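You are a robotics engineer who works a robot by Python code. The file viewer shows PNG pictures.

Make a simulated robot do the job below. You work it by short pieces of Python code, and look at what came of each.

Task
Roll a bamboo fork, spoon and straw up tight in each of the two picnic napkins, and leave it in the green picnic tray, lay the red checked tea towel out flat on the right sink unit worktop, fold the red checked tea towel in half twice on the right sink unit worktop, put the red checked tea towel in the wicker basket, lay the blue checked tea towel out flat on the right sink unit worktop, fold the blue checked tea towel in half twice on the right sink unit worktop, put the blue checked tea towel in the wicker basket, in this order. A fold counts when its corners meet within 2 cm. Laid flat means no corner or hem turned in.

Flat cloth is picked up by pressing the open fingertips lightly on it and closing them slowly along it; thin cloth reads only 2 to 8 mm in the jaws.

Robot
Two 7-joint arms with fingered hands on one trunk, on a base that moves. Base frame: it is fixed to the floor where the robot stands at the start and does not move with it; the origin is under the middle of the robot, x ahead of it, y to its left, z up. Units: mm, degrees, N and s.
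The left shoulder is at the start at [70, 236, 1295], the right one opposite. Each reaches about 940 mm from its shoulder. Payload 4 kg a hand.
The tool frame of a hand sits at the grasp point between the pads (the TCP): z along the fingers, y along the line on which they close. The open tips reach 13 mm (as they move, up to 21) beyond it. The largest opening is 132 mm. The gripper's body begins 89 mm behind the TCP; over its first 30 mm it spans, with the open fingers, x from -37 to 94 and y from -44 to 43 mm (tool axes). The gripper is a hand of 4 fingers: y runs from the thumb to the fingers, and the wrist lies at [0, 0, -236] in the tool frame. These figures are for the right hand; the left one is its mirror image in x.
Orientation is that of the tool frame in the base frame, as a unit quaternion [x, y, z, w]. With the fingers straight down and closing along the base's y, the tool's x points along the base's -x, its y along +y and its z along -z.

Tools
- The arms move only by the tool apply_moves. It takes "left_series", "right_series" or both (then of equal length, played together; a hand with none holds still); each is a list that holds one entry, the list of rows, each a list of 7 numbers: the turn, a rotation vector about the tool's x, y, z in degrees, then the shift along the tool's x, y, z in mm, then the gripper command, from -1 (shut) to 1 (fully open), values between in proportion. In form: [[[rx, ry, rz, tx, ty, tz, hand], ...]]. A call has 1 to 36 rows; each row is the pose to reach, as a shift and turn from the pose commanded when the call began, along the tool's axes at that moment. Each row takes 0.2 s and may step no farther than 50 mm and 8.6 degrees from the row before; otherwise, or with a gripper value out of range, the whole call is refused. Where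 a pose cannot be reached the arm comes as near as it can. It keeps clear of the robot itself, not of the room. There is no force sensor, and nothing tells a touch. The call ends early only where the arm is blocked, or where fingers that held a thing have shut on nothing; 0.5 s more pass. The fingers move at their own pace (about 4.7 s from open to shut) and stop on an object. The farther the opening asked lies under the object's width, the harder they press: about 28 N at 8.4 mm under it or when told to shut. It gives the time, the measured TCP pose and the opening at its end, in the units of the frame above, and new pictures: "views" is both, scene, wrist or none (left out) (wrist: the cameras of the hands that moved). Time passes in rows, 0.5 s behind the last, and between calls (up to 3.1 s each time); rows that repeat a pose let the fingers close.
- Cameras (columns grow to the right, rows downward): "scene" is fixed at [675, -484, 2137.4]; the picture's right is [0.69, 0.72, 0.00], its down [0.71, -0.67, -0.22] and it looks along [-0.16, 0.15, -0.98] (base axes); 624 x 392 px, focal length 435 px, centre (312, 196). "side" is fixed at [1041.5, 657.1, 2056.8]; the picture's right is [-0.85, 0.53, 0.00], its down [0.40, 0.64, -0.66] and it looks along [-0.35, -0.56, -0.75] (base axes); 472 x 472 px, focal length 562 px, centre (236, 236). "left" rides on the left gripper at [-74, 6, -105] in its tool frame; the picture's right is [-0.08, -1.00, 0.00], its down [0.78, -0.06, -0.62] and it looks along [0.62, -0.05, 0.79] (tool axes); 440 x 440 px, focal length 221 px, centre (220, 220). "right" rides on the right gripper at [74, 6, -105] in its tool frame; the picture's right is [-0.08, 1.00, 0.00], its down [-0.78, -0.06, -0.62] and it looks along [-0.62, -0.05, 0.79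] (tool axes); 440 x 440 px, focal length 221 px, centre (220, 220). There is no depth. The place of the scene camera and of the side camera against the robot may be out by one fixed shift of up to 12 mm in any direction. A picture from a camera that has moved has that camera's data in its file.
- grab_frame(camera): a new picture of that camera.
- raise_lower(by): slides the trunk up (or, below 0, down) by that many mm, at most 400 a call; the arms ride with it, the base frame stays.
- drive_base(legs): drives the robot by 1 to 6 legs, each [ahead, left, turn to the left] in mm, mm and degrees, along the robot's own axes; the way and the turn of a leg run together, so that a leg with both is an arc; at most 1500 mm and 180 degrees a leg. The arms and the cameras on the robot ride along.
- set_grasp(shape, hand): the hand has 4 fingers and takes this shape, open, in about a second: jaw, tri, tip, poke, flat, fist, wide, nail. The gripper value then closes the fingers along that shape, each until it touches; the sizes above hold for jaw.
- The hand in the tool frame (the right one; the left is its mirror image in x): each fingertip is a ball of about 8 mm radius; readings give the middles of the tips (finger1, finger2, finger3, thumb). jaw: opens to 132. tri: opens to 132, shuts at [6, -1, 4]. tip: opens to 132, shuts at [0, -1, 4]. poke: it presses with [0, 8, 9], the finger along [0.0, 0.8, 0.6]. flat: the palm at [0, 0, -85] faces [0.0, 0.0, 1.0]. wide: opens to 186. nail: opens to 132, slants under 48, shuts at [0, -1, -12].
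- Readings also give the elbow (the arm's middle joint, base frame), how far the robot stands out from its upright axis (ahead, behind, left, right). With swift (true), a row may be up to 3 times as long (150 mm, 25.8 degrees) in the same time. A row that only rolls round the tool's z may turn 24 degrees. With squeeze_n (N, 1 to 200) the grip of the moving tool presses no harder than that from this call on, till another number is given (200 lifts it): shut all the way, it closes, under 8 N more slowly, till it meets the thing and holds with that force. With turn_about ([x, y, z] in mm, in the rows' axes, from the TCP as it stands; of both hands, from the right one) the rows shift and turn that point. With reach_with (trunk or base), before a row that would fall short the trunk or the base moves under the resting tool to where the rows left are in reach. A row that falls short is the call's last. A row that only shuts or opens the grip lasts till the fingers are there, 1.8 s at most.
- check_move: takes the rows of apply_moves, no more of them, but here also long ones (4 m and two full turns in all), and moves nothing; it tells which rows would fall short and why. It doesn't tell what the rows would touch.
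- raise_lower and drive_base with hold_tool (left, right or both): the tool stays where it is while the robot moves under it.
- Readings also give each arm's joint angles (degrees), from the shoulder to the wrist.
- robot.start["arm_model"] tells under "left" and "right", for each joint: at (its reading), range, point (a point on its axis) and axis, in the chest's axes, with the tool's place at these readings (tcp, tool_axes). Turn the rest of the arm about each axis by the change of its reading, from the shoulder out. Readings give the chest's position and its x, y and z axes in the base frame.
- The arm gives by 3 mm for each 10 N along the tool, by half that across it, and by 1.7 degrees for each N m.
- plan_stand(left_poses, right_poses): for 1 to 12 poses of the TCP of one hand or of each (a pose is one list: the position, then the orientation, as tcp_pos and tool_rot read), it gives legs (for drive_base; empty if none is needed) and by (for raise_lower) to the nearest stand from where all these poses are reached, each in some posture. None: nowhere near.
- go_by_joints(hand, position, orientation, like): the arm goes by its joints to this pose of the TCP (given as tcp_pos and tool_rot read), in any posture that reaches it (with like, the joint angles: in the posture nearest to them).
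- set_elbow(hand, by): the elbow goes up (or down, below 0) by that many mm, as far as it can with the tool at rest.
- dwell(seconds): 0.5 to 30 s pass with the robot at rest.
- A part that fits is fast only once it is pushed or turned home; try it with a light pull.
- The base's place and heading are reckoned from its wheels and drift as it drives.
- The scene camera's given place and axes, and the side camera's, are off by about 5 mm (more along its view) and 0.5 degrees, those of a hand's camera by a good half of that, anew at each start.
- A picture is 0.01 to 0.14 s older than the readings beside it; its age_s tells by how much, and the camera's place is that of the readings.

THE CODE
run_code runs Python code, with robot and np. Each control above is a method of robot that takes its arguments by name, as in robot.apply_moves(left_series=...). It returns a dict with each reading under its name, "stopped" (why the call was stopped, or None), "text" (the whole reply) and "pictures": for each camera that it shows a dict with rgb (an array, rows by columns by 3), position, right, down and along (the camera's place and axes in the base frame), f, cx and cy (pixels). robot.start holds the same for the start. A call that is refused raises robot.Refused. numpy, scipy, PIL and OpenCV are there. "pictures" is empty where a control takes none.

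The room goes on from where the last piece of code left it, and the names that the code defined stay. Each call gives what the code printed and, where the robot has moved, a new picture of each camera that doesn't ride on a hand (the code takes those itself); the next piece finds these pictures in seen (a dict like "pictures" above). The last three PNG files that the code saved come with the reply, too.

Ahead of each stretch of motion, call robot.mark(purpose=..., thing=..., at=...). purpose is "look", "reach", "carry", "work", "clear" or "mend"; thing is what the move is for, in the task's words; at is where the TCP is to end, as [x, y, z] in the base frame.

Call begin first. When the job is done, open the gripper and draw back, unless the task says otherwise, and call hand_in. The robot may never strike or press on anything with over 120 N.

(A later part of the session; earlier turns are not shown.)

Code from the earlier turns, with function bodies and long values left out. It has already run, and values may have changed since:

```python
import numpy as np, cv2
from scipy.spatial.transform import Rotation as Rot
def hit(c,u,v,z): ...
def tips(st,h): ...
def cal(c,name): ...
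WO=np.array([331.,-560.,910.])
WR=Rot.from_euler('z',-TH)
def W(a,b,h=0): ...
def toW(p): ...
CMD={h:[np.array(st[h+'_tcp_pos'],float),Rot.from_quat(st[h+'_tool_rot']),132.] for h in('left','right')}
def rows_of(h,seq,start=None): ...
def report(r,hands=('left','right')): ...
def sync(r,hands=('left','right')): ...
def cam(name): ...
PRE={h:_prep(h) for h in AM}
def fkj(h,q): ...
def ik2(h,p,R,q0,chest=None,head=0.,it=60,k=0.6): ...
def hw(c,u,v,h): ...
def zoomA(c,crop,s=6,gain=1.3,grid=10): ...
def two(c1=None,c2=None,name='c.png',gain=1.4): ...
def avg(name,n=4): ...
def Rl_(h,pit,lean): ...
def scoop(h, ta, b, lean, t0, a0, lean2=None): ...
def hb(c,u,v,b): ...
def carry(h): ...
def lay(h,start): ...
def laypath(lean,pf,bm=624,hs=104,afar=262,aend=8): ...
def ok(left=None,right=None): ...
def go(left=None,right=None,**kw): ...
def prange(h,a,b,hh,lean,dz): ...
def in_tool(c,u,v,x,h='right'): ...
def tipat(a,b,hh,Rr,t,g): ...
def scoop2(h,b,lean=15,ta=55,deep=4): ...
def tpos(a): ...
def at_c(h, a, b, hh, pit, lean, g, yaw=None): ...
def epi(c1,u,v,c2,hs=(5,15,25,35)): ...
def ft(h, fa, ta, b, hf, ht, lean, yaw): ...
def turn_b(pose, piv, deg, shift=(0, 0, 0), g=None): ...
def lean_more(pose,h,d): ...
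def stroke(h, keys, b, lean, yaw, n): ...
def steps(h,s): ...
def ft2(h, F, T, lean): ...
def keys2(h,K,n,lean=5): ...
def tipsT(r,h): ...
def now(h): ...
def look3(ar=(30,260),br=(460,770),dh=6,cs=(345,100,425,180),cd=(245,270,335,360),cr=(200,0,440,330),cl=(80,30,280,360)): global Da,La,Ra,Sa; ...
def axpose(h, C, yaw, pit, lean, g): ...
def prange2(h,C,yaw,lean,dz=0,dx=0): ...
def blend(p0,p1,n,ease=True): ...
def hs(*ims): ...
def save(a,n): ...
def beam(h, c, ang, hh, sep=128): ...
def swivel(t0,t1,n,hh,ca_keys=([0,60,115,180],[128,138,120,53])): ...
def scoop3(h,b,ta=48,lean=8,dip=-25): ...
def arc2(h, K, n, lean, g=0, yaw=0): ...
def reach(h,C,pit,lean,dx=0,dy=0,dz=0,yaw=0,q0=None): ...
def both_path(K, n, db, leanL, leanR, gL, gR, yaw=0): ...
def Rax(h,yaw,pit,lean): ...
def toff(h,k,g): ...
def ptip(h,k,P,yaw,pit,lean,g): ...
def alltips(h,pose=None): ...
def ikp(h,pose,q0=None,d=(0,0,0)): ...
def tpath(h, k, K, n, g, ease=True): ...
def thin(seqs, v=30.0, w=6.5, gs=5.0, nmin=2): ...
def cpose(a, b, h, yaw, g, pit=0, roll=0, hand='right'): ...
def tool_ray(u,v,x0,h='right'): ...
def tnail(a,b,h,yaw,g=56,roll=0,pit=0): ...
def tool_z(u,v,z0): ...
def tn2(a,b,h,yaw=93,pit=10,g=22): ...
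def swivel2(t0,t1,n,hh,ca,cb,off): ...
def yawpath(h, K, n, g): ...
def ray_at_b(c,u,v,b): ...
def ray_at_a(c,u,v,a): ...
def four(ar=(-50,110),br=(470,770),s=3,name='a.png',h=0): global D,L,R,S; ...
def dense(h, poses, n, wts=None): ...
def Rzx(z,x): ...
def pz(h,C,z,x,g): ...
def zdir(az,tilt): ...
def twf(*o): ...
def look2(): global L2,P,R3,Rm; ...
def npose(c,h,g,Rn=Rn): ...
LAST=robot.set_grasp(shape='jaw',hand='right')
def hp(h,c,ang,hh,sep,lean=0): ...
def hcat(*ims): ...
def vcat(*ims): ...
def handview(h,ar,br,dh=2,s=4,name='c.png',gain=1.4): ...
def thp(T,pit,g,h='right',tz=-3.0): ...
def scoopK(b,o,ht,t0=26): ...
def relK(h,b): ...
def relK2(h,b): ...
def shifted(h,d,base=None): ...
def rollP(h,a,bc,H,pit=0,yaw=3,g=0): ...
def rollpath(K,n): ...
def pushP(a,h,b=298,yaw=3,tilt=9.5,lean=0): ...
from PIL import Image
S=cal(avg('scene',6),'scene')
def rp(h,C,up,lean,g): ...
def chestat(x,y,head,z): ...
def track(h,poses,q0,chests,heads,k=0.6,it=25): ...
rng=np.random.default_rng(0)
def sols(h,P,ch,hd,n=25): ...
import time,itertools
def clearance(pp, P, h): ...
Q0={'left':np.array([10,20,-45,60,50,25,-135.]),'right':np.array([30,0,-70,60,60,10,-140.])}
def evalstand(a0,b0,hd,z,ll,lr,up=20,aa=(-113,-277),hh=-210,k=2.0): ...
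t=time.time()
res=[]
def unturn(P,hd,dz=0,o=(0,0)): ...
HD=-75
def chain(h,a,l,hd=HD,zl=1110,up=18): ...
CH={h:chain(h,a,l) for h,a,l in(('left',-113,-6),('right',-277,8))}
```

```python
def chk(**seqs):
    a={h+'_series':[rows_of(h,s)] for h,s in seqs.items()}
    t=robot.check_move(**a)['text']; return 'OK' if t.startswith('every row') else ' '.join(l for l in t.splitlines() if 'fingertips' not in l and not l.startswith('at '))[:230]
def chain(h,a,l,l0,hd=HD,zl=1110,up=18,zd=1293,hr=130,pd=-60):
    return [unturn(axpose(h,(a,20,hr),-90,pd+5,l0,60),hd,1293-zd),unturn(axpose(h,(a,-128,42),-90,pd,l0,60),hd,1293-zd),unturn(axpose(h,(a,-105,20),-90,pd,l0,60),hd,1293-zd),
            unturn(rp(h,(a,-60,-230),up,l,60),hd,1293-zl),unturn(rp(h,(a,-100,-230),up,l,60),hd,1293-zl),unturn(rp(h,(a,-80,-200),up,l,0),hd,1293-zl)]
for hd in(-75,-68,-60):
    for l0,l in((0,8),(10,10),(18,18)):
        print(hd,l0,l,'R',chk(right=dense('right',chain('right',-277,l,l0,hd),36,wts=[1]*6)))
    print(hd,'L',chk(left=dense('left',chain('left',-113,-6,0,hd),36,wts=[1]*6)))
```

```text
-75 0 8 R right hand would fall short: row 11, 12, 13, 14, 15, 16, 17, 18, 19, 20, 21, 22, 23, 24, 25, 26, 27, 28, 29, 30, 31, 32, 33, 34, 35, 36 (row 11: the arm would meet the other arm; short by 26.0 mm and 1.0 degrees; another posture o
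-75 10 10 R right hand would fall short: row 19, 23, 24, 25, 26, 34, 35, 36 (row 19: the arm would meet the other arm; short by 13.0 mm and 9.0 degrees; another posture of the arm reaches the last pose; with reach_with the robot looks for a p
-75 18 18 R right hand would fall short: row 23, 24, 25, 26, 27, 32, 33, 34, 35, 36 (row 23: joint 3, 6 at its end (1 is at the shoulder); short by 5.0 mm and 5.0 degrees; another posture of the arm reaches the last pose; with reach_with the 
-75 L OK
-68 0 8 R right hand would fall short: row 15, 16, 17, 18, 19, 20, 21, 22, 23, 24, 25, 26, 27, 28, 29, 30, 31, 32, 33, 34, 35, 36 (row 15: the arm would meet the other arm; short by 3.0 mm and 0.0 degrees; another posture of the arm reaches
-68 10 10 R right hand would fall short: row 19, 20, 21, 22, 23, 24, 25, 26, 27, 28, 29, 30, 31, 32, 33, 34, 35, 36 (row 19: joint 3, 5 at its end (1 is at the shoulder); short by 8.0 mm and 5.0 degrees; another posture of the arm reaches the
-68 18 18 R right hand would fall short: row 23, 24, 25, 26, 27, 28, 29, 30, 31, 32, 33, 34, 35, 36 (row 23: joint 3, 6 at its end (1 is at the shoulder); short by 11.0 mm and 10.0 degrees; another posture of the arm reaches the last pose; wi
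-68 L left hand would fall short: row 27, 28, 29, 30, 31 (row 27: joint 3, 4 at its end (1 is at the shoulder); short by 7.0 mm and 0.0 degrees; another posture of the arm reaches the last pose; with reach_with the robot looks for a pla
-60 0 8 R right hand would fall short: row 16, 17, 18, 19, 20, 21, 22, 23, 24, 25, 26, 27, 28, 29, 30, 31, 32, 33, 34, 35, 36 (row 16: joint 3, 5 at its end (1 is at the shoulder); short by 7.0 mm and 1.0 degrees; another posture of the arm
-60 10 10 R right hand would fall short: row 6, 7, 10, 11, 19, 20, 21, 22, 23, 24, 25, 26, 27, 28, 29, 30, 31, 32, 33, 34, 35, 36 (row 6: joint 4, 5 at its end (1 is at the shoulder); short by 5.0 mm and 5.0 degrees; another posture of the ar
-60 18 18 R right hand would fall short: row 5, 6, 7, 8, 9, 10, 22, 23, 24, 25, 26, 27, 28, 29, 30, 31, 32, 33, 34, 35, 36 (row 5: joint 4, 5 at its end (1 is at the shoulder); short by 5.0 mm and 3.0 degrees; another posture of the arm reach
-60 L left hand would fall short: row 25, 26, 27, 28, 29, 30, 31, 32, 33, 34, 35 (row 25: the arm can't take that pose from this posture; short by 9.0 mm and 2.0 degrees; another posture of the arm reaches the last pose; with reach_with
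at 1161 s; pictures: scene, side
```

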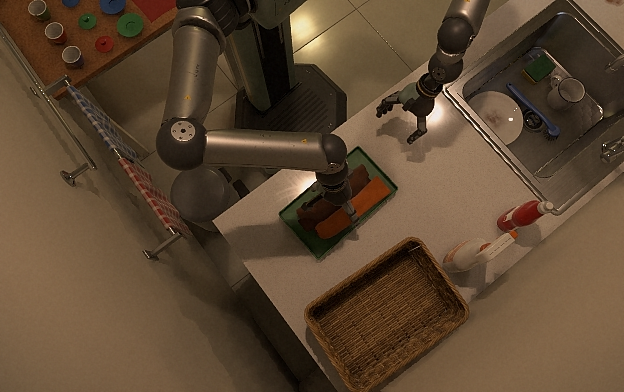

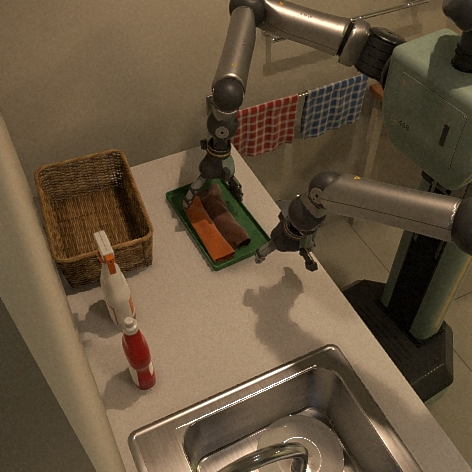

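```python
def swiv(pp):
    s,e,w=pp[1],pp[3],pp[4]; n=(w-s)/np.linalg.norm(w-s); v=e-s; v=v-n*(v@n); dn=np.array([0,0,-1.]); dn=dn-n*(dn@n); dn/=np.linalg.norm(dn)
    return np.degrees(np.arctan2(np.cross(dn,v)@n,dn@v))
def family(h,P,ch=None,hd=0,n=40):
    ch=LAST['chest position'] if ch is None else ch
    rg=PRE[h][7]; res=[]
    for i in range(n):
        q0=rg[:,0]+(0.05+0.9*rng.random(7))*(rg[:,1]-rg[:,0]); q,e,pp,m=ik2(h,P[0],P[1],q0,ch,hd,it=70,k=0.0)
        if e<1.5: res.append((swiv(pp)*(1 if h=='left' else -1),q,m,pp))
    res.sort(key=lambda r:r[0]); return res
def showfam(res,step=12):
    last=None
    for s,q,m,pp in res:
        if last is None or abs(s-last[0])>step or np.abs(q-last[1]).max()>40: print('    sw',round(s),q.round(),'m',round(m)); last=(s,q)
c=chain('right',-277,8,8,-75)
for i in(0,2,3):
    print('pose',i); showfam(family('right',c[i],n=70))
for up in(-15,0):
    print('up',up); showfam(family('right',unturn(rp('right',(-277,-60,-200),up,8,60),-75,183),n=70))
```

```text
pose 0
    sw 20 [  19.   10.  -36.  133.  -58. -115.  -76.] m 0
    sw 53 [  39.   28.  -63.  134.  -17. -112.  -85.] m 3
    sw 66 [  49.   31.  -77.  134.   -0. -111.  -89.] m 4
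    sw 92 [  73.   30. -106.  134.   34. -113.  -98.] m 2
    sw 105 [  84.   26. -119.  133.   50. -114. -101.] m 1
    sw 145 [ 124.  -13. -129.  132.  -84.  -30.   73.] m 0
pose 2
    sw -28 [ -2. -23. -17. 109.  45. -35. 147.] m 0
    sw -16 [  0. -14. -24. 108.  52. -39. 153.] m 9
    sw 14 [ 11.   5. -43. 106.  67. -50. 168.] m 4
    sw 54 [  33.   22.  -75.  104.   82.  -67. -172.] m 0
    sw 85 [  54.   27. -101.  104.   80.  -81. -147.] m 4
    sw 85 [ 65.  32. -92. 109. -47. -84. -32.] m 31
    sw 87 [  55.   28. -103.  105.   77.  -82. -143.] m 7
    sw 89 [ 64.  36. -98. 111. -11. -85. -63.] m 30
    sw 91 [  58.   29. -106.  106.   70.  -83. -134.] m 14
    sw 92 [  64.   36. -102.  111.    8.  -85.  -78.] m 30
    sw 112 [  88.   14. -121.  104.  -82.  -67.   29.] m 2
    sw 135 [ 100.    1. -139.  105.  -73.  -56.   43.] m 8
pose 3
    sw -48 [ -9. -23.   2.  73.  -2.  47. 153.] m 0
    sw -33 [ -8. -15. -13.  71.  24.  45. 171.] m 1
    sw -16 [  -3.   -8.  -29.   67.   48.   39. -172.] m 0
    sw -4 [   2.   -4.  -40.   62.   62.   32. -162.] m 10
    sw 9 [   7.   -2.  -51.   58.   73.   24. -154.] m 11
    sw 26 [  13.    1.  -67.   52.   84.   10. -146.] m 0
up -15
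    sw -41 [-17. -23. -17. 105.  27.  -7. 157.] m 0
    sw -23 [-12. -11. -28. 104.  41. -11. 165.] m 7
    sw -9 [ -7.  -2. -37. 103.  52. -16. 172.] m 0
    sw 37 [  18.   16.  -73.   98.   82.  -36. -172.] m 0
    sw 78 [  54.   20.  -95.   97.  -84. -111.    9.] m 0
    sw 93 [  65.   20. -110.  102.  -58. -104.   -4.] m 11
    sw 115 [  76.   18. -130.  106.  -14. -100.  -31.] m 15
    sw 131 [  82.   12. -144.  105.   22. -100.  -53.] m 3
up 0
    sw -45 [-18. -23. -11.  96.  16.  15. 158.] m 0
    sw -25 [-13. -10. -26.  94.  36.  11. 170.] m 2
    sw 13 [   3.    8.  -55.   89.   67.   -5. -172.] m 0
    sw 32 [  14.   13.  -72.   86.   80.  -15. -166.] m 4
    sw 115 [  71.   11. -133.   95.  -31. -112.  -12.] m 3
    sw 127 [  76.    7. -143.   96.   -9. -111.  -25.] m 4
at 1161 s; pictures: none, as the robot has not moved
```

```python
FLIP=Rot.from_euler('z',180,degrees=True)
def axf(h,C,yaw,pit,lean,g):
    # as axpose, but rolled half a turn: thumb on the near (lower) side, fingers on the far (upper) side
    p,Rr,g=axpose(h,C,yaw,pit,lean,g); c=p+Rr.apply([0,-1,4.5]); R2=Rr*FLIP; return (c-R2.apply([0,-1,4.5]),R2,g)
def showfam(res,step=14,hd=None):
    last=None
    for s,q,m,pp in res:
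        if last is None or abs(s-last[0])>step or np.abs(q-last[1]).max()>40:
            print('    sw',round(s),q.round(),'m',round(m),'' if hd is None else toW(Rot.from_euler('z',hd,degrees=True).apply(pp[3])).round()); last=(s,q)
for h,a,l in(('left',-110,-3),('right',-280,25)):
    print(h,'drag'); showfam(family(h,unturn(axf(h,(a,-110,25),-90,-60,l,50),-78),n=60),hd=-78)
    print(h,'pinch'); showfam(family(h,unturn(axf(h,(a,-100,-215),-90,-108,l,50),-78,170),n=60),hd=-78)
for h,b,l in(('left',715,12),('right',545,12)):
    print(h,'hang'); showfam(family(h,axf(h,(0,b,200),0,-30,l,0),n=50))
    print(h,'lay'); showfam(family(h,axf(h,(365,b,25),0,-30,l,0),n=50))
```

```text
left drag
    sw -29 [  6. -23.  -0. 102.   3. -50. -30.] m 0 [-249.  426.   68.]
    sw -11 [  7. -10. -10. 102.   3. -51. -13.] m 13 [-180.  440.   47.]
    sw 7 [ 10.   3. -20. 102.   2. -51.   4.] m 26 [-106.  444.   45.]
    sw 37 [ 21.  22. -39. 102.   1. -52.  32.] m 42 [  9. 427.  82.]
    sw 53 [ 30.  30. -52. 102.   0. -52.  48.] m 42 [ 59. 408. 121.]
    sw 70 [ 44.  36. -70. 102.  -1. -52.  65.] m 42 [ 99. 380. 175.]
    sw 86 [ 60.  39. -90. 102.  -2. -51.  82.] m 42 [122. 345. 238.]
    sw 106 [  79.   35. -113.  102.   -3.  -51.  103.] m 34 [120. 303. 314.]
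    sw 136 [ 101.   19. -144.  102.   -3.  -50.  135.] m 3 [ 55. 240. 423.]
left pinch
    sw -78 [ 24. -22.  64.  37. -73.   6. -66.] m 1 [-194.  356.   84.]
    sw -54 [ 17. -20.  41.  46. -61.  22. -52.] m 3 [-197.  385.   70.]
    sw -32 [ 10. -15.  18.  54. -41.  33. -33.] m 8 [-186.  419.   54.]
    sw -12 [  7.  -7.  -3.  59. -16.  39. -13.] m 16 [-159.  444.   44.]
    sw 2 [  8.  -1. -18.  60.   5.  40.   4.] m 22 [-131.  450.   43.]
    sw 19 [ 12.   5. -36.  58.  28.  37.  23.] m 28 [-100.  439.   47.]
    sw 37 [ 18.   8. -54.  52.  49.  30.  41.] m 31 [-79. 414.  58.]
    sw 55 [ 25.   9. -71.  44.  63.  20.  55.] m 21 [-70. 387.  70.]
    sw 78 [ 31.   7. -92.  36.  74.   4.  68.] m 10 [-71. 361.  84.]
    sw 101 [  36.    6. -112.   30.   79.  -12.   78.] m 5 [-74. 343.  93.]
right drag
    sw -31 [ -5. -23.  -2. 113.   3. -47. -13.] m 0 [-456.  422.   62.]
    sw -13 [ -4.  -9. -12. 113.   7. -48.   0.] m 14 [-526.  393.   40.]
    sw 5 [ -0.   4. -21. 113.  12. -49.  13.] m 27 [-590.  352.   36.]
    sw 20 [  4.  14. -30. 113.  15. -50.  24.] m 31 [-638.  311.   46.]
    sw 37 [ 12.  25. -41. 113.  18. -52.  37.] m 31 [-682.  260.   71.]
    sw 55 [ 22.  34. -55. 113.  20. -54.  51.] m 31 [-714.  205.  112.]
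    sw 79 [ 44.  43. -81. 113.  21. -57.  72.] m 31 [-730.  133.  188.]
    sw 99 [  66.   43. -106.  113.   19.  -59.   93.] m 31 [-716.   83.  263.]
    sw 113 [  81.   38. -124.  113.   16.  -61.  110.] m 23 [-687.   56.  323.]
right pinch
    sw -46 [ -1. -23.  23.  70. -42.  28. -45.] m 0 [-462.  398.   57.]
    sw -32 [ -4. -16.   9.  73. -26.  33. -33.] m 7 [-497.  404.   47.]
    sw -14 [ -5.  -6.  -9.  75.  -2.  35. -16.] m 17 [-546.  394.   37.]
    sw 20 [  4.   9. -42.  70.  41.  28.  15.] m 32 [-604.  326.   40.]
    sw 34 [ 10.  13. -56.  67.  54.  22.  25.] m 30 [-612.  292.   48.]
    sw 48 [ 17.  15. -70.  63.  65.  14.  34.] m 19 [-612.  261.   58.]
    sw 63 [ 23.  16. -83.  60.  74.   5.  40.] m 10 [-607.  233.   69.]
    sw 78 [ 29.  15. -96.  56.  81.  -5.  46.] m 3 [-598.  210.   81.]
left hang
left lay
    sw -142 [ 106.  -22.  147.   68.   40.   -1. -152.] m 0 
    sw -29 [ 47. -23.  17.  66.  52. -75. -65.] m 0 
    sw -18 [ 39. -15.   9.  72.  12. -82. -23.] m 8 
    sw 5 [ 45.   3.  -3.  63. -60. -69.  55.] m 24 
    sw 32 [ 54.  15. -29.  60. -66. -48.  80.] m 18 
    sw 48 [ 60.  20. -45.  61. -65. -37.  90.] m 19 
    sw 75 [ 73.  25. -74.  64. -57. -19. 107.] m 27 
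    sw 109 [  92.   24. -112.   68.  -40.   -1.  129.] m 35 
    sw 124 [  99.   21. -127.   70.  -31.    4.  139.] m 20 
right hang
right lay
    sw -17 [ 40. -23.  -2.  70.  52. -73. -41.] m 0 
    sw -4 [ 35. -12. -10.  76.  13. -81.   3.] m 11 
    sw 3 [ 38.  -5. -10.  74. -31. -79.  46.] m 18 
    sw 21 [ 47.   5. -23.  68. -59. -68.  84.] m 25 
    sw 48 [ 59.  14. -48.  66. -65. -49. 108.] m 19 
    sw 67 [ 69.  18. -67.  67. -62. -36. 121.] m 22 
    sw 95 [ 85.  19. -97.  70. -53. -18. 139.] m 31
at 1161 s; pictures: none, as the robot has not moved
```

```python
def best(h,P,ch=None,hd=0,n=10):
    ch=LAST['chest position'] if ch is None else ch
    rg=PRE[h][7]; res=[]
    for i in range(n):
        q0=rg[:,0]+(0.15+0.7*rng.random(7))*(rg[:,1]-rg[:,0]); q,e,pp,m=ik2(h,P[0],P[1],q0,ch,hd,it=60,k=1.5)
        if e<1.5: res.append((m,q,swiv(pp)*(1 if h=='left' else -1)))
    return max(res,key=lambda r:r[0]) if res else None
o=W(-410,625); hd=-5.75
for z in(1293,1400):
  ch=chestat(o[0],o[1],hd,z)
  for (a,hh) in((0,15),(0,380),(60,380),(200,200),(430,400)):
    s=f'z{z} a{a} h{hh}: '
    for pit in(0,-20,-40,-60,-80):
        b_=best('left',axf('left',(a,710,hh),0,pit,12,0),ch,hd,8)
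        s+=f' | {pit}: '+('-' if b_ is None else f'm{b_[0]:.0f} sw{b_[2]:.0f} q4 {b_[1][3]:.0f} q7 {b_[1][6]:.0f}')
    print(s)
```

```text
z1293 a0 h15:  | 0: m0 sw90 q4 122 q7 172 | -20: m7 sw24 q4 137 q7 6 | -40: m2 sw121 q4 142 q7 -146 | -60: m5 sw10 q4 139 q7 -5 | -80: m16 sw-7 q4 128 q7 1
z1293 a0 h380:  | 0: - | -20: m2 sw130 q4 129 q7 -170 | -40: - | -60: - | -80: -
z1293 a60 h380:  | 0: m7 sw118 q4 100 q7 165 | -20: - | -40: m1 sw127 q4 135 q7 -171 | -60: - | -80: -
z1293 a200 h200:  | 0: m12 sw113 q4 78 q7 150 | -20: m13 sw100 q4 101 q7 159 | -40: m10 sw93 q4 118 q7 162 | -60: m16 sw20 q4 128 q7 -23 | -80: m15 sw87 q4 129 q7 33
z1293 a430 h400:  | 0: - | -20: - | -40: m20 sw-1 q4 35 q7 64 | -60: m26 sw12 q4 70 q7 66 | -80: m56 sw85 q4 87 q7 106
z1400 a0 h15:  | 0: m14 sw86 q4 111 q7 158 | -20: m18 sw-11 q4 126 q7 5 | -40: m16 sw18 q4 128 q7 19 | -60: m24 sw27 q4 120 q7 18 | -80: m30 sw-39 q4 109 q7 0
z1400 a0 h380:  | 0: - | -20: m4 sw121 q4 140 q7 -166 | -40: - | -60: - | -80: -
z1400 a60 h380:  | 0: m0 sw107 q4 110 q7 172 | -20: - | -40: - | -60: - | -80: -
z1400 a200 h200:  | 0: m13 sw105 q4 78 q7 148 | -20: m15 sw92 q4 100 q7 153 | -40: m16 sw78 q4 114 q7 145 | -60: m21 sw94 q4 123 q7 108 | -80: m26 sw54 q4 118 q7 22
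z1400 a430 h400:  | 0: - | -20: m13 sw-9 q4 15 q7 8 | -40: m20 sw0 q4 51 q7 63 | -60: m40 sw87 q4 78 q7 119 | -80: m54 sw65 q4 89 q7 72
at 1161 s; pictures: none, as the robot has not moved
```

```python
HD=-78.; AL,AR=-108.,-282.; LL,LR=0.,29.
ST1=W(-410,524)[:2]           # stand at the rail
def rel(P,o,hd,z): return unturn(P,hd,1293-z,o)
def ready(h): 
    a,l=(AL,LL) if h=='left' else (AR,LR); return axf(h,(a,10,140),-90,-58,l,50)
RD={h:rel(ready(h),ST1,HD,1293) for h in('left','right')}
print({h:toW(RD[h][0]).round() for h in RD})
QT={}
for h in RD:
    f=family(h,RD[h],n=50); showfam(f); 
    tgt=5 if h=='left' else 25
    QT[h]=min([x for x in f if abs(x[1][6])<90],key=lambda x:abs(x[0]-tgt))[1]
ch=np.array(LAST['chest position'])
for h in RD:
    q0=np.array(LAST[h+'_joint angles'])
    for t in np.linspace(0,1,7):
        p,Rm,P_,J=fkj(h,q0+(QT[h]-q0)*t); print(h,round(t,2),toW(p+ch).round(),'z',WR.inv().apply(Rm[:,2]).round(2),'y',WR.inv().apply(Rm[:,1]).round(2),'elb',toW(P_[3]+ch).round())
```

```text
{'left': array([177., 713., 141.]), 'right': array([141., 541., 146.])}
    sw -21 [  13.  -23.  -10.  130.   84.  -82. -102.] m 0 
    sw 5 [ 14.   6.   3. 130. -83. -68.  75.] m 1 
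    sw 23 [ 17.  21.  -8. 131. -73. -64.  83.] m 11 
    sw 40 [ 22.  34. -19. 131. -64. -61.  91.] m 13 
    sw 55 [ 31.  45. -33. 132. -56. -58.  98.] m 12 
    sw 73 [ 50.  55. -58. 132. -45. -55. 106.] m 12 
    sw 89 [ 74.  58. -86. 132. -36. -53. 114.] m 12 
    sw 117 [ 113.   48. -133.  133.  -18.  -51.  127.] m 11 
    sw 139 [-52. 147.  26. 133.  -5. -50. 137.] m 0 
    sw -27 [ -9. -23. -33. 136.  57. -59. -51.] m 0 
    sw -12 [ -2. -12. -39. 136.  66. -61. -45.] m 8 
    sw 7 [  7.   0. -48. 135.  78. -64. -39.] m 6 
    sw 43 [ 36.  25. -45. 135. -83. -83. 144.] m 1 
    sw 64 [ 45.  39. -64. 137. -36. -80. 116.] m 7 
    sw 78 [ 55.  43. -84. 137.   5. -80.  90.] m 7 
    sw 96 [  71.   35. -113.  136.   65.  -81.   52.] m 8 
    sw 117 [ 106.   14. -119.  135.  -84.  -66. -138.] m 0 
left 0.0 [123. 562. 110.] z [ 0.   -0.37 -0.93] y [-1. -0. -0.] elb [-33. 912. 472.]
left 0.17 [ 83. 460. 118.] z [ 0.04 -0.52 -0.85] y [-0.98 -0.16  0.06] elb [-13. 894. 394.]
left 0.33 [ 66. 394. 163.] z [ 0.13 -0.69 -0.72] y [-0.91 -0.37  0.2 ] elb [-15. 878. 313.]
left 0.5 [ 85. 382. 219.] z [ 0.28 -0.79 -0.55] y [-0.7  -0.56  0.44] elb [-37. 862. 233.]
left 0.67 [135. 436. 249.] z [ 0.51 -0.75 -0.42] y [-0.33 -0.62  0.71] elb [-81. 847. 160.]
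left 0.83 [183. 552. 224.] z [ 0.74 -0.54 -0.4 ] y [ 0.13 -0.47  0.87] elb [-145.  832.   99.]
left 1.0 [177. 713. 141.] z [ 0.83 -0.18 -0.53] y [ 0.52 -0.11  0.85] elb [-226.  816.   56.]
right 0.0 [187. 303.  86.] z [ 0.17  0.01 -0.99] y [-0.99 -0.05 -0.17] elb [-30.  82. 465.]
right 0.17 [172. 527.  63.] z [ 0.26  0.46 -0.85] y [-0.92 -0.15 -0.36] elb [  9. 121. 402.]
right 0.33 [109. 706. 131.] z [ 0.26  0.84 -0.48] y [-0.92  0.06 -0.39] elb [ 24. 161. 322.]
right 0.5 [ 81. 775. 252.] z [ 0.39  0.92 -0.05] y [-0.92  0.39 -0.08] elb [ 10. 200. 235.]
right 0.67 [120. 730. 325.] z [0.67 0.73 0.14] y [-0.68  0.54  0.49] elb [-35. 237. 154.]
right 0.83 [167. 628. 279.] z [ 0.89  0.45 -0.06] y [-0.11  0.35  0.93] elb [-107.  271.   88.]
right 1.0 [141. 541. 146.] z [ 0.83  0.32 -0.46] y [ 0.52 -0.11  0.85] elb [-197.  303.   47.]
at 1161 s; pictures: none, as the robot has not moved
```

```python
ZH=1400; ZL=1130
def rollpath2(h,P1,n,sg,P0=None,bulge=(0,0,0)):
    # to P1, with half a turn about the tool's z in the sense sg spread over the way
    P0=P0 or CMD[h]; R1=P1[1]*Rot.from_euler('z',-180*sg,degrees=True); dr=(P0[1].inv()*R1).as_rotvec(); out=[]
    for t in np.linspace(0,1,n+1)[1:]:
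        e=0.6*t+0.4*(3*t*t-2*t**3)
        out.append((P0[0]+(P1[0]-P0[0])*e+WR.apply(bulge)*np.sin(np.pi*e),P0[1]*Rot.from_rotvec(dr*e)*Rot.from_euler('z',180*sg*e,degrees=True),P0[2]+(P1[2]-P0[2])*e))
    return out
def simq(h,seq,q=None,ch=None,hd=0,every=4,k=0.6,back=None):
    q=np.array(LAST[h+'_joint angles'] if q is None else q,float); ch=LAST['chest position'] if ch is None else ch
    for i,P in enumerate(seq):
        q,e,pp,m=ik2(h,P[0],P[1],q,ch,hd,it=25,k=k)
        if every and (i%every==every-1): print('  ',h,i,round(e,1),'m',round(m),q.round(),'sw',round(swiv(pp)*(1 if h=='left' else -1)),'elb',toW(pp[3] if back is None else back(pp[3])).round())
    return q
def ready(h): 
    a,l=(AL,LL) if h=='left' else (AR,LR); return axf(h,(a,-35,120),-90,-52,l,50)
RD={h:rel(ready(h),ST1,HD,ZH) for h in('left','right')}
print({h:toW(RD[h][0]).round() for h in RD})
for sg in(1,-1):
    s={h:rollpath2(h,RD[h],16,sg*(1 if h=='left' else -1)) for h in RD}
    print(sg,chk(**s))
    for h in s: simq(h,s[h])
```

```text
{'left': array([221., 704.,  15.]), 'right': array([185., 531.,  20.])}
1 left hand would fall short: row 13 (row 13: joint 3, 7 at its end (1 is at the shoulder); short by 11.0 mm and 11.0 degrees; another posture of the arm reaches the last pose; with reach_with the robot looks for a place from which 
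   left 3 0.0 m 29 [ 102.   29. -107.  107.  -55.    3.  -57.] sw 105 elb [-40. 938. 441.]
   left 7 0.0 m 32 [  96.   35. -107.  112.  -52.  -18. -119.] sw 103 elb [-55. 970. 407.]
   left 11 0.0 m 0 [ 113.   25. -143.  116.  -19.  -33. -172.] sw 135 elb [-46. 927. 485.]
   left 15 74.2 m 0 [ 110.    3. -147.  116.  -43.  -55. -172.] sw 146 elb [ -5. 800. 480.]
   right 3 0.0 m 19 [ 103.   50. -111.  115.  -65.  -12.  -63.] sw 103 elb [-27.  74. 430.]
   right 7 0.0 m 22 [  92.   49. -105.  122.  -57.  -33. -112.] sw 100 elb [-17.  81. 385.]
   right 11 0.0 m 5 [  96.   39. -124.  123.  -30.  -51. -167.] sw 114 elb [ 14. 129. 396.]
   right 15 13.8 m 0 [ 108.    7. -147.  120.  -24.  -64. -172.] sw 143 elb [ 49. 308. 464.]
-1 right hand would fall short: row 16 (row 16: joint 3, 7 at its end (1 is at the shoulder); short by 1.0 mm and 5.0 degrees; another posture of the arm reaches the last pose; with reach_with the robot looks for a place from which t
   left 3 0.0 m 25 [  99.   29. -102.  106.  -59.    1.   18.] sw 101 elb [-39. 942. 424.]
   left 7 0.0 m 26 [ 90.  36. -98. 112. -58. -21.  59.] sw 96 elb [-58. 976. 377.]
   left 11 0.0 m 30 [ 74.  44. -91. 114. -46. -41.  87.] sw 89 elb [-100. 1011.  307.]
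   left 15 0.0 m 30 [ 58.  50. -85. 114. -18. -49.  92.] sw 87 elb [-151. 1031.  252.]
   right 3 0.0 m 17 [ 102.   51. -109.  115.  -67.  -12.   13.] sw 102 elb [-27.  73. 425.]
   right 7 0.0 m 23 [  88.   50. -100.  121.  -59.  -33.   67.] sw 96 elb [-20.  79. 371.]
   right 11 0.0 m 21 [ 68.  47. -90. 123. -40. -56. 100.] sw 88 elb [-29.  89. 286.]
   right 15 0.0 m 24 [ 53.  43. -93. 120.  13. -62.  91.] sw 86 elb [-52. 106. 216.]
at 1161 s; pictures: scene, side
```

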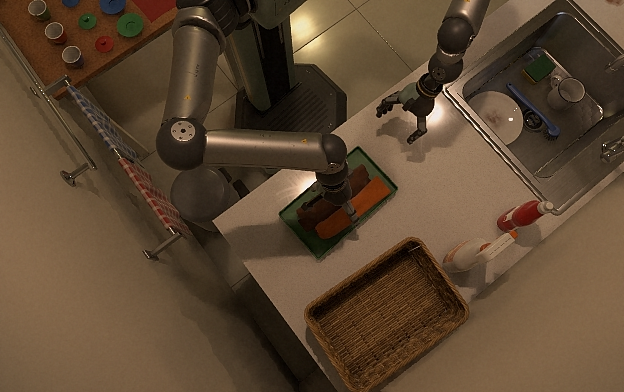

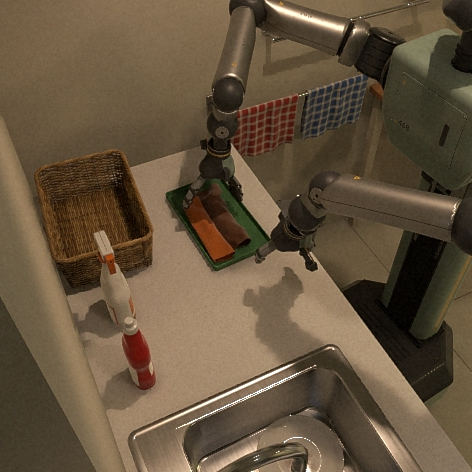

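```python
def chk(full=False,**seqs):
    a={h+'_series':[rows_of(h,s)] for h,s in seqs.items()}
    t=robot.check_move(**a)['text']
    if t.startswith('every row'): return 'OK' if not full else t
    return ' '.join(l for l in t.splitlines() if 'fingertips' not in l and not l.startswith('at '))[:(900 if full else 190)]
for (al,ar,ll,lr,pit,b) in((-108,-282,0,29,-52,-35),(-108,-310,0,29,-52,-35),(-108,-282,0,35,-52,-35),(-108,-282,5,29,-52,-35),(-108,-282,0,29,-62,-35),(-108,-282,0,29,-52,-80),(-60,-282,0,29,-52,-35)):
    RD={h:rel(axf(h,(a,b,120),-90,pit,l,50),ST1,HD,ZH) for h,a,l in(('left',al,ll),('right',ar,lr))}
    s={h:rollpath2(h,RD[h],24,-1*(1 if h=='left' else -1)) for h in RD}
    print((al,ar,ll,lr,pit,b),chk(**s))
print(chk(True,**s))
```

```text
(-108, -282, 0, 29, -52, -35) right hand would fall short: row 24 (row 24: joint 3, 7 at its end (1 is at the shoulder); short by 1.0 mm and 5.0 degrees; another posture of the arm reaches the last pose; with reach_with 
(-108, -310, 0, 29, -52, -35) right hand would fall short: row 24 (row 24: joint 3, 7 at its end (1 is at the shoulder); short by 2.0 mm and 9.0 degrees; another posture of the arm reaches the last pose; with reach_with 
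(-108, -282, 0, 35, -52, -35) OK
(-108, -282, 5, 29, -52, -35) right hand would fall short: row 24 (row 24: joint 3, 7 at its end (1 is at the shoulder); short by 1.0 mm and 5.0 degrees; another posture of the arm reaches the last pose; with reach_with 
(-108, -282, 0, 29, -62, -35) OK
(-108, -282, 0, 29, -52, -80) right hand would fall short: row 24 (row 24: joint 3, 7 at its end (1 is at the shoulder); short by 2.0 mm and 10.0 degrees; another posture of the arm reaches the last pose; with reach_with
(-60, -282, 0, 29, -52, -35) right hand would fall short: row 24 (row 24: joint 3, 7 at its end (1 is at the shoulder); short by 1.0 mm and 5.0 degrees; another posture of the arm reaches the last pose; with reach_with 
right hand would fall short: row 24 (row 24: joint 3, 7 at its end (1 is at the shoulder); short by 1.0 mm and 5.0 degrees; another posture of the arm reaches the last pose; with reach_with the robot looks for a place from which the rows are in reach)
at 1161 s; pictures: scene, side
```

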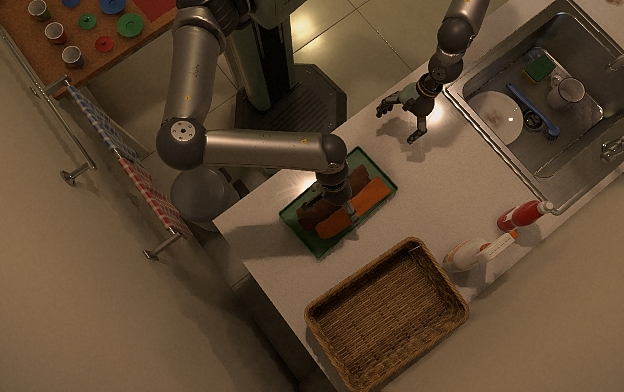

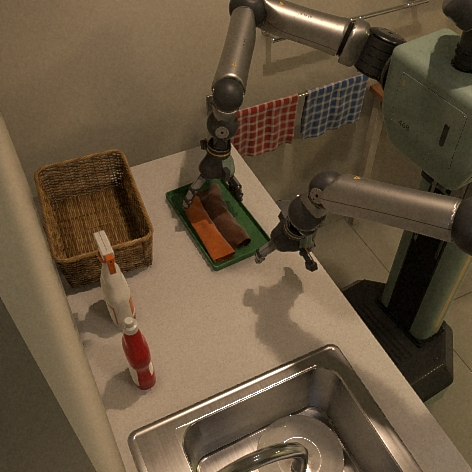

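```python
AL,AR=-108.,-282.; LL,LR=0.,31.
robot.mark(purpose='reach',thing='red checked tea towel',at=[float(x) for x in W(-195,-100,20).round()])
r=robot.raise_lower(by=107); LAST=r; sync(r); report(r)
def ready(h): 
    a,l=(AL,LL) if h=='left' else (AR,LR); return axf(h,(a,-30,125),-90,-63,l,70)
RD={h:unturn(ready(h),HD,0,ST1) for h in('left','right')}
s={h:rollpath2(h,RD[h],160,-1*(1 if h=='left' else -1)) for h in RD}
t=thin(s,v=30,w=8.0); print(len(t['left']),chk(**t))
print([toW(p[0]).round() for p in t['right'][::3]])
```

```text
left W [124.5 560.1 212.9] err [0. 0. 0.] rot err [0. 0. 0.] gap 89.8 jaw
   tips [[-22.4, 53.2, 6.0], [-0.4, 52.6, 5.3], [23.2, 52.5, 5.4], [0.0, -53.6, 4.0]] tip h [199.3 208.1 216.7 208.9]
   q [107.6, 23.8, -111.3, 102.4, -51.0, 18.5, -12.2] elbow [388.0, 349.0, 1489.0]
right W [189.  301.3 187.8] err [0. 0. 0.] rot err [0. 0. 0.] gap 130.7 jaw
   tips [[22.2, 73.0, 5.6], [-0.1, 73.5, 5.5], [-23.3, 73.3, 5.4], [-0.4, -74.9, 4.3]] tip h [170.7 170.8 170.9 195.4]
   q [112.0, 48.4, -118.8, 107.9, -69.6, 1.9, -29.4] elbow [309.1, -477.0, 1481.1]
t 1162.5 chest [5.9, -1.2, 1400.5] stopped None
24 OK
[array([189., 311., 185.]), array([187., 340., 178.]), array([186., 369., 171.]), array([185., 398., 164.]), array([184., 427., 157.]), array([183., 456., 150.]), array([182., 485., 143.]), array([180., 514., 136.])]
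at 1162 s; pictures: scene, side
```

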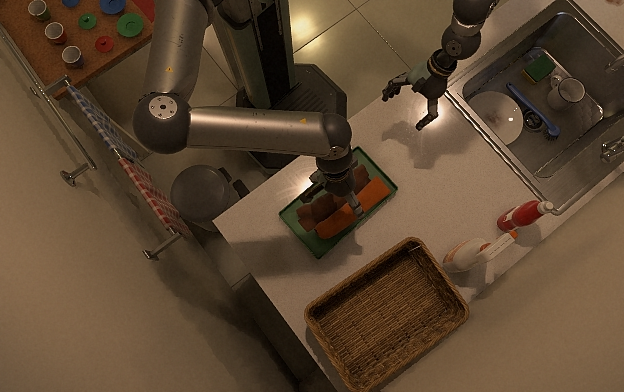

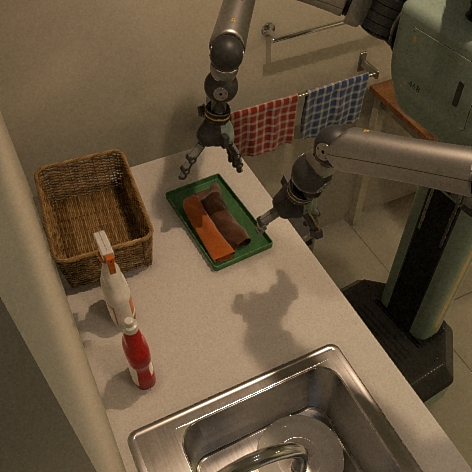

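```python
r=go(**t)
for h in('left','right'):
    q=np.array(r[h+'_joint angles']); p,Rm,P_,J=fkj(h,q); print(h,'sw',swiv(P_)*(1 if h=='left' else -1))
print(r['stands out'])
```

```text
left W [216.3 704.4 126.2] err [ 0.5 -0.6  0.3] rot err [-0.1 -0.4 -0.1] gap 71.5 jaw
   tips [[-22.9, 43.4, 5.5], [0.4, 43.7, 5.7], [23.6, 42.9, 5.6], [-0.2, -45.9, 4.4]] tip h [162.5 162.6 161.8  83.3]
   q [66.4, 50.3, -109.7, 114.9, 20.7, -47.2, 75.5] elbow [289.8, 484.0, 1292.9]
right W [178.  532.7 131.8] err [-1.6  0.3  0.7] rot err [-0.   0.2 -0.1] gap 70.0 jaw
   tips [[22.6, 43.4, 4.7], [0.0, 42.8, 5.2], [-23.3, 41.4, 4.6], [-0.3, -45.2, 4.5]] tip h [174.  167.9 161.5  89.7]
   q [64.3, 35.3, -122.3, 117.7, 59.3, -59.1, 64.6] elbow [332.0, -414.8, 1256.2]
t 1168.3 chest [4.7, 0.5, 1400.3] stopped None
left sw 104.45681033380949
right sw 105.53844299459458
[660.0, 290.0, 560.0, 490.0]
at 1168 s; pictures: scene, side
```

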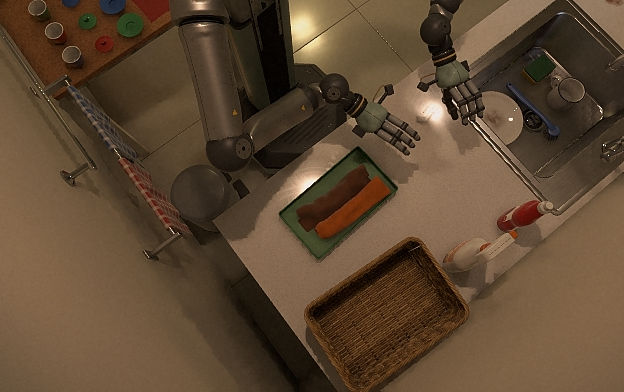

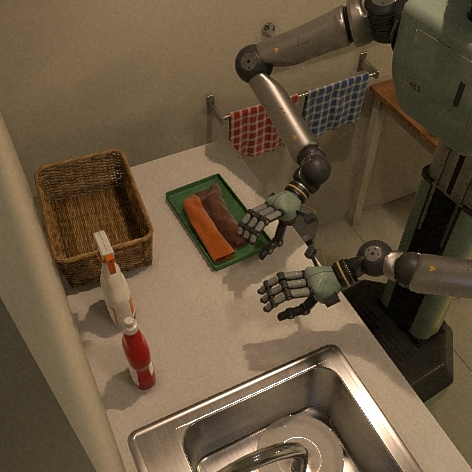

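```python
WO0,WR0=WO.copy(),WR
def leg(o1,h1,st=None):
    x,y,h0=(st or LAST)['robot x, y, heading']; th=h1-h0; d=np.r_[np.array(o1[:2])-[x,y],0]
    k=1 if abs(th)<1e-3 else np.sin(np.radians(th/2))/np.radians(th/2)
    v=Rot.from_euler('z',-(h0+th/2),degrees=True).apply(d)/k
    return [float(round(v[0],1)),float(round(v[1],1)),float(round(th,1))]
lg=leg(ST1,HD); print(lg)
r=robot.drive_base(legs=[lg]); LAST=r; sync(r); report(r); print(r['robot x, y, heading'],r['text'].splitlines()[-1]); print(toW([*r['robot x, y, heading'][:2],0]))
two()
```

```text
[-22.7, -13.3, -77.8]
left W [-110.   -27.   126.1] err [0. 0. 0.] rot err [0. 0. 0.] gap 71.5 jaw
   tips [[-22.9, 43.4, 5.5], [0.4, 43.7, 5.7], [23.6, 42.9, 5.6], [-0.2, -45.9, 4.4]] tip h [162.4 162.5 161.7  83.2]
   q [66.4, 50.3, -109.7, 114.9, 20.8, -47.3, 75.4] elbow [509.0, -182.1, 1292.8]
right W [-286.   -24.5  131.8] err [0. 0. 0.] rot err [0. 0. 0.] gap 70.0 jaw
   tips [[22.6, 43.4, 4.7], [0.0, 42.8, 5.2], [-23.3, 41.4, 4.6], [-0.3, -45.2, 4.5]] tip h [174.  167.9 161.5  89.7]
   q [64.3, 35.4, -122.2, 117.7, 59.2, -59.0, 64.7] elbow [-362.0, -406.0, 1256.0]
t 1172.2 chest [-21.6, -0.5, 1400.4] stopped None
[-17.7, 1.5, -78.2] chest axes: [[0.2035, -0.9791, -0.0032], [0.9791, 0.2035, -0.0008], [0.0015, -0.003, 1.0]]
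[-403.20111891  523.73924591 -910.        ]
at 1172 s; pictures: scene, side, c.png
```

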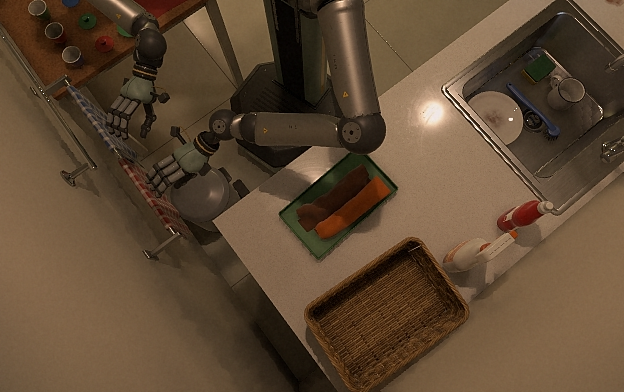

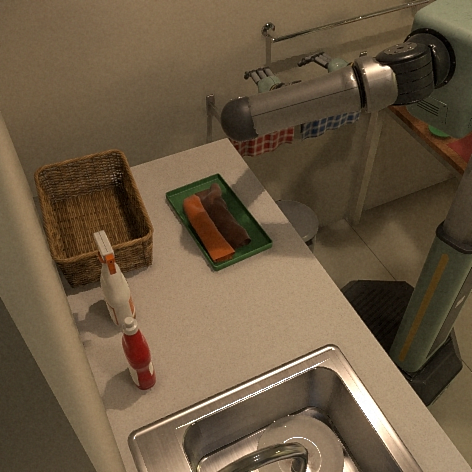

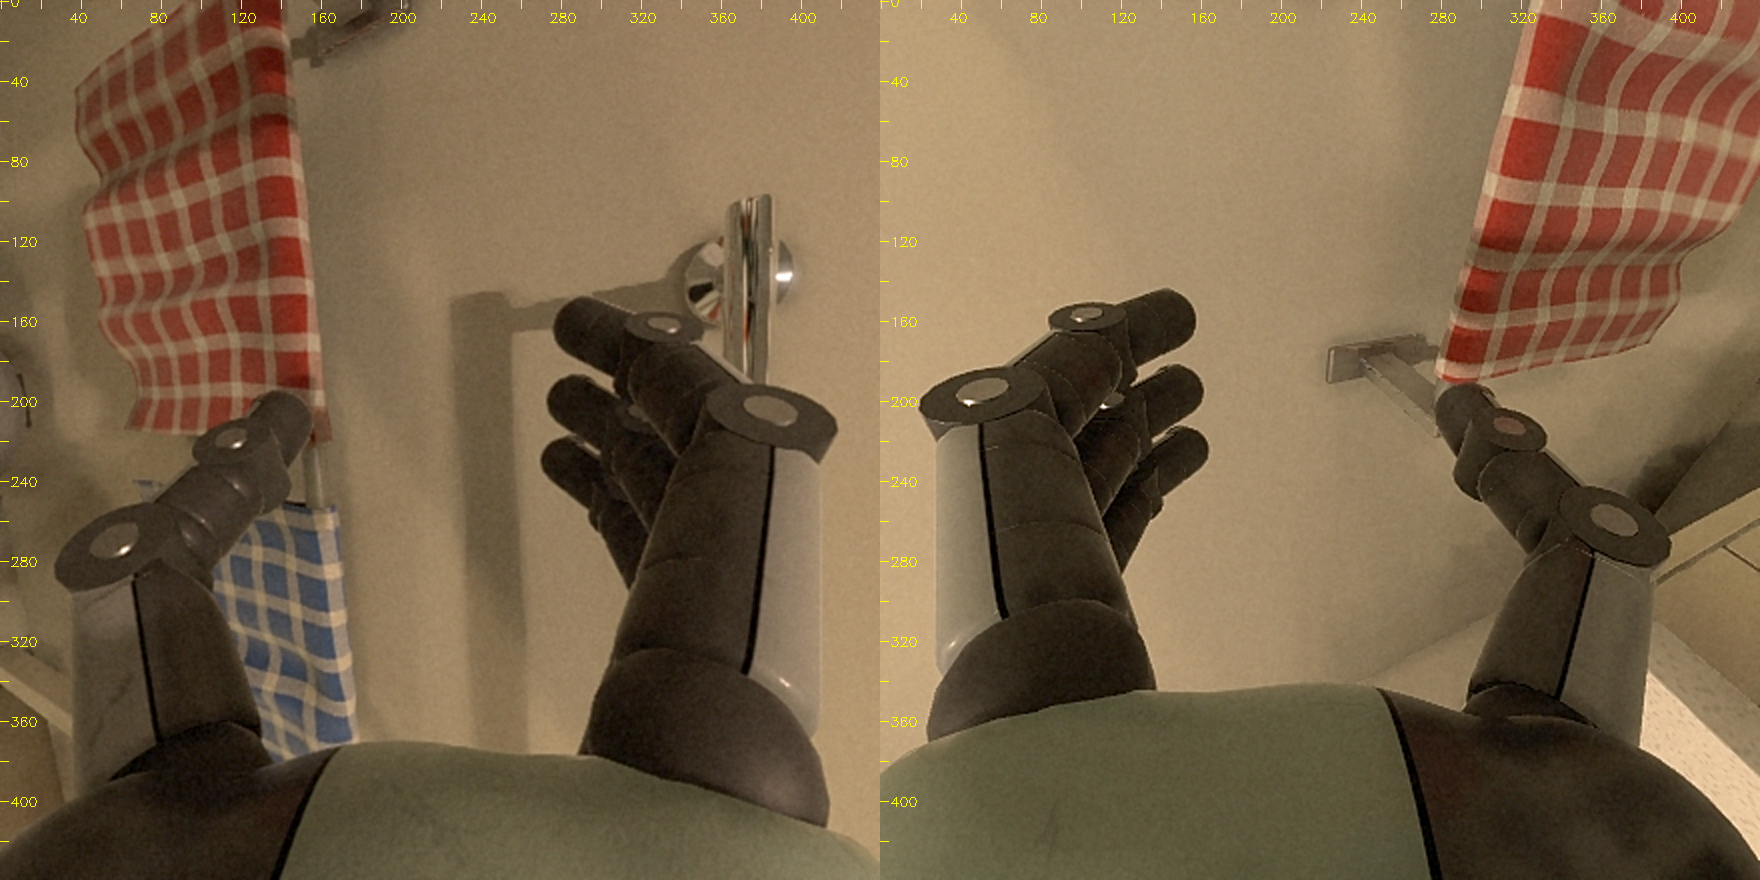

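```python
def wallview(c,b,ar,hr,s=3,gain=1.4,grid=20,raw=False):
    # view onto the upright plane b=const, as seen from the robot: +a to the left, up is up
    Hh,A=np.meshgrid(np.arange(hr[1],hr[0],-1/s),np.arange(ar[1],ar[0],-1/s),indexing='ij')
    Pw=np.stack([A,np.full_like(A,b),Hh],-1)@WR.as_matrix().T+WO
    q=Pw-c['position']; w=q@c['along']
    u=(c['cx']+c['f']*(q@c['right'])/w).astype(np.float32); v=(c['cy']+c['f']*(q@c['down'])/w).astype(np.float32); u[w<=0]=-10
    a=cv2.remap(c['rgb'],u,v,cv2.INTER_CUBIC)
    if raw: return a
    a=np.ascontiguousarray(np.clip(255*(a/255.0*gain)**0.8,0,255).astype(np.uint8)); b_=a.copy()
    hl=range(-(-hr[0]//grid)*grid,hr[1],grid); al=range(-(-ar[0]//grid)*grid,ar[1],grid)
    for x in hl: r_=int((hr[1]-x)*s); cv2.line(b_,(0,r_),(a.shape[1],r_),(0,255,255),1)
    for y in al: c_=int((ar[1]-y)*s); cv2.line(b_,(c_,0),(c_,a.shape[0]),(0,255,255),1)
    a=cv2.addWeighted(a,.78,b_,.22,0)
    for x in hl: cv2.putText(a,str(x),(2,int((hr[1]-x)*s)-2),0,.42,(255,255,0),1)
    for y in al: cv2.putText(a,str(y),(int((ar[1]-y)*s)+2,12),0,.42,(255,255,0),1)
    return a
L1=cal(avg('left',3),'left'); R1=cal(avg('right',3),'right')
print(toW(L1['position']).round(1),toW(R1['position']).round(1))
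Image.fromarray(hcat(wallview(L1,-104,(-360,-40),(-230,50)),wallview(R1,-104,(-360,-40),(-230,50)))).save('a.png')
def intool(c,h,u,v,x):
    p=np.array(LAST[h+'_tcp_pos']); Rm=Rot.from_quat(LAST[h+'_tool_rot'])
    d=c['along']+c['right']*(u-c['cx'])/c['f']+c['down']*(v-c['cy'])/c['f']; o=Rm.inv().apply(c['position']-p); d=Rm.inv().apply(d); t=(x-o[0])/d[0]; return (o+t*d).round(1)
print('thumb',[intool(R1,'right',u,v,x) for u,v,x in[(140,209,0),(115,219,9),(96,224,9),(56,271,10),(27,285,10)]])
print('finger1',[intool(R1,'right',u,v,x) for u,v,x in[(292,162,23),(331,162,32),(385,205,33)]])
S=cal(cam('scene'),'scene'); print('leg',hw(S,240,86,-910),hw(S,215,20,-250))
```

```text
[-183.1   70.8  180.8] [-275.8   87.6  198.8]
thumb [array([  0. , -47.5,   5.9]), array([  9. , -51.9, -15.2]), array([  9. , -60.6, -18.5]), array([ 10. , -62.7, -49.4]), array([ 10. , -70.5, -55.6])]
finger1 [array([23. , 43.7,  7.5]), array([ 32. ,  53.8, -15. ]), array([ 33. ,  56.5, -49.9])]
leg [-751.2  453.8 -910. ] [-696.5  433.6 -250. ]
at 1172 s; pictures: a.png
```

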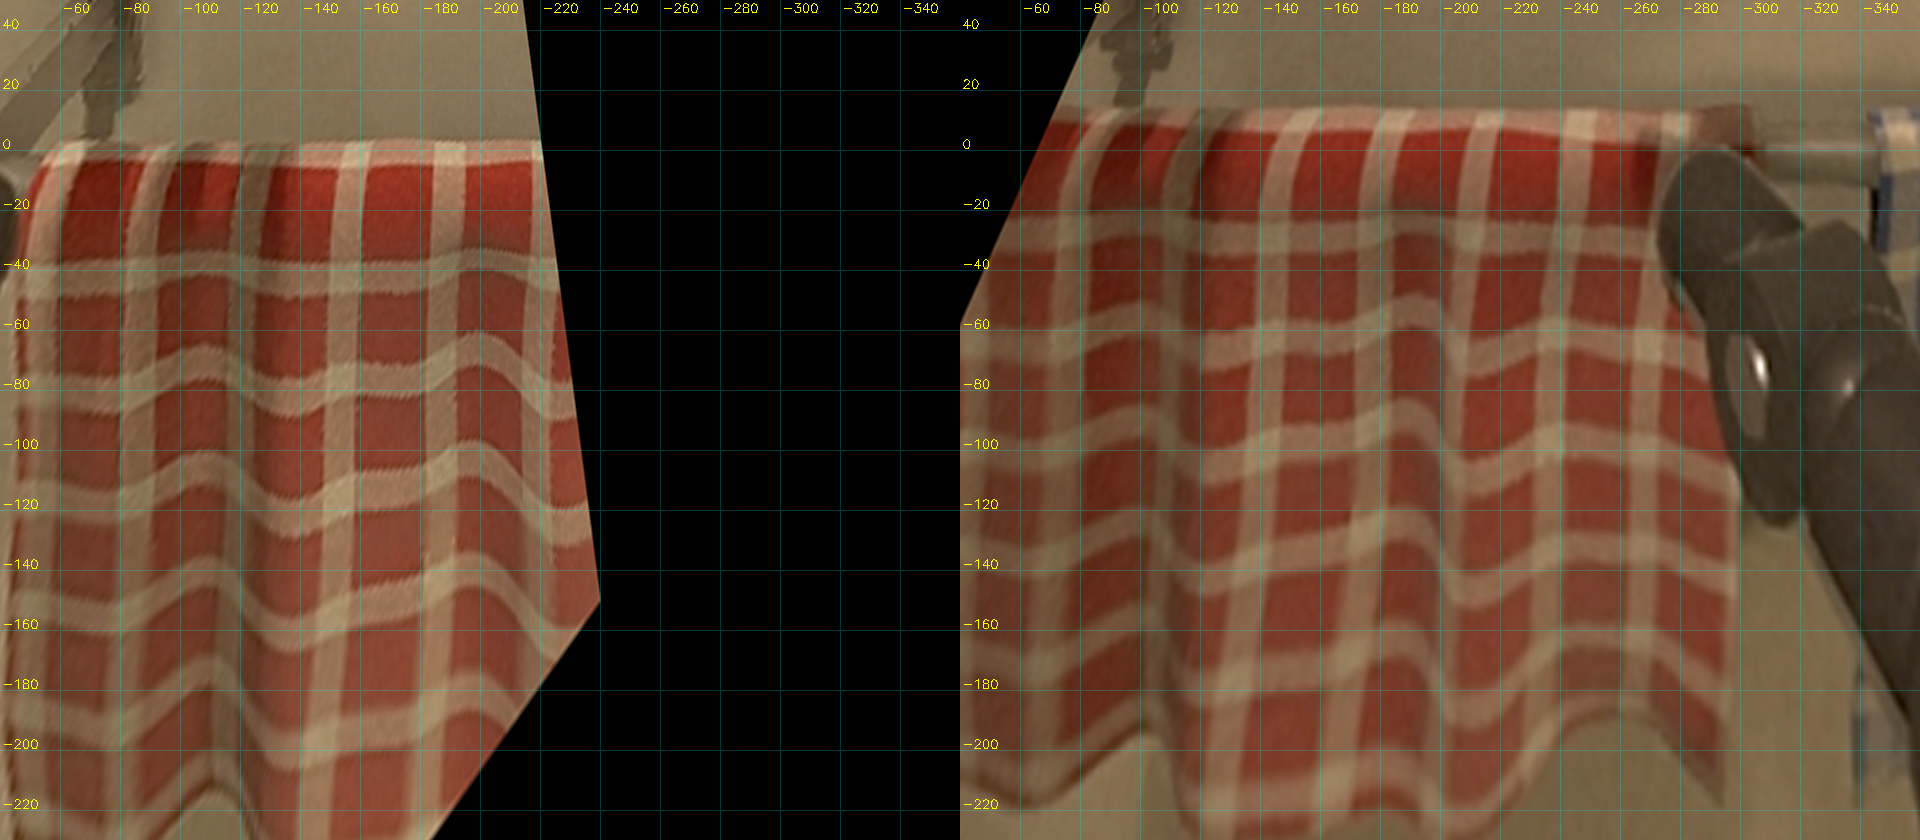

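```python
def proj(c,p):
    q=np.atleast_2d(p)-c['position']; w=q@c['along']; return np.c_[c['cx']+c['f']*(q@c['right'])/w,c['cy']+c['f']*(q@c['down'])/w]
def overlay(c,crop,pts,s=8,gain=1.8):
    a=zoomA(c,crop,s,gain)
    for u,v in proj(c,np.array(pts)): cv2.circle(a,(int((u-crop[0]+.5)*s),int((v-crop[1]+.5)*s)),3,(0,255,255),-1)
    return a
def handpts():
    pts=[]
    for h in('left','right'):
        pts+=list(tips(LAST,h)); pts.append(np.array(LAST[h+'_elbow']))
        p=np.array(LAST[h+'_tcp_pos']); Rm=Rot.from_quat(LAST[h+'_tool_rot']); pts.append(p+Rm.apply([74 if h=='right' else -74,6,-105]))
    return pts
S=cal(avg('scene',6),'scene'); D=cal(avg('side',6),'side')
Image.fromarray(hcat(overlay(S,(90,60,230,220),handpts(),7),overlay(D,(215,30,355,160),handpts(),7,1.5))).save('a.png')
```

```text
at 1172 s; pictures: a.png
```

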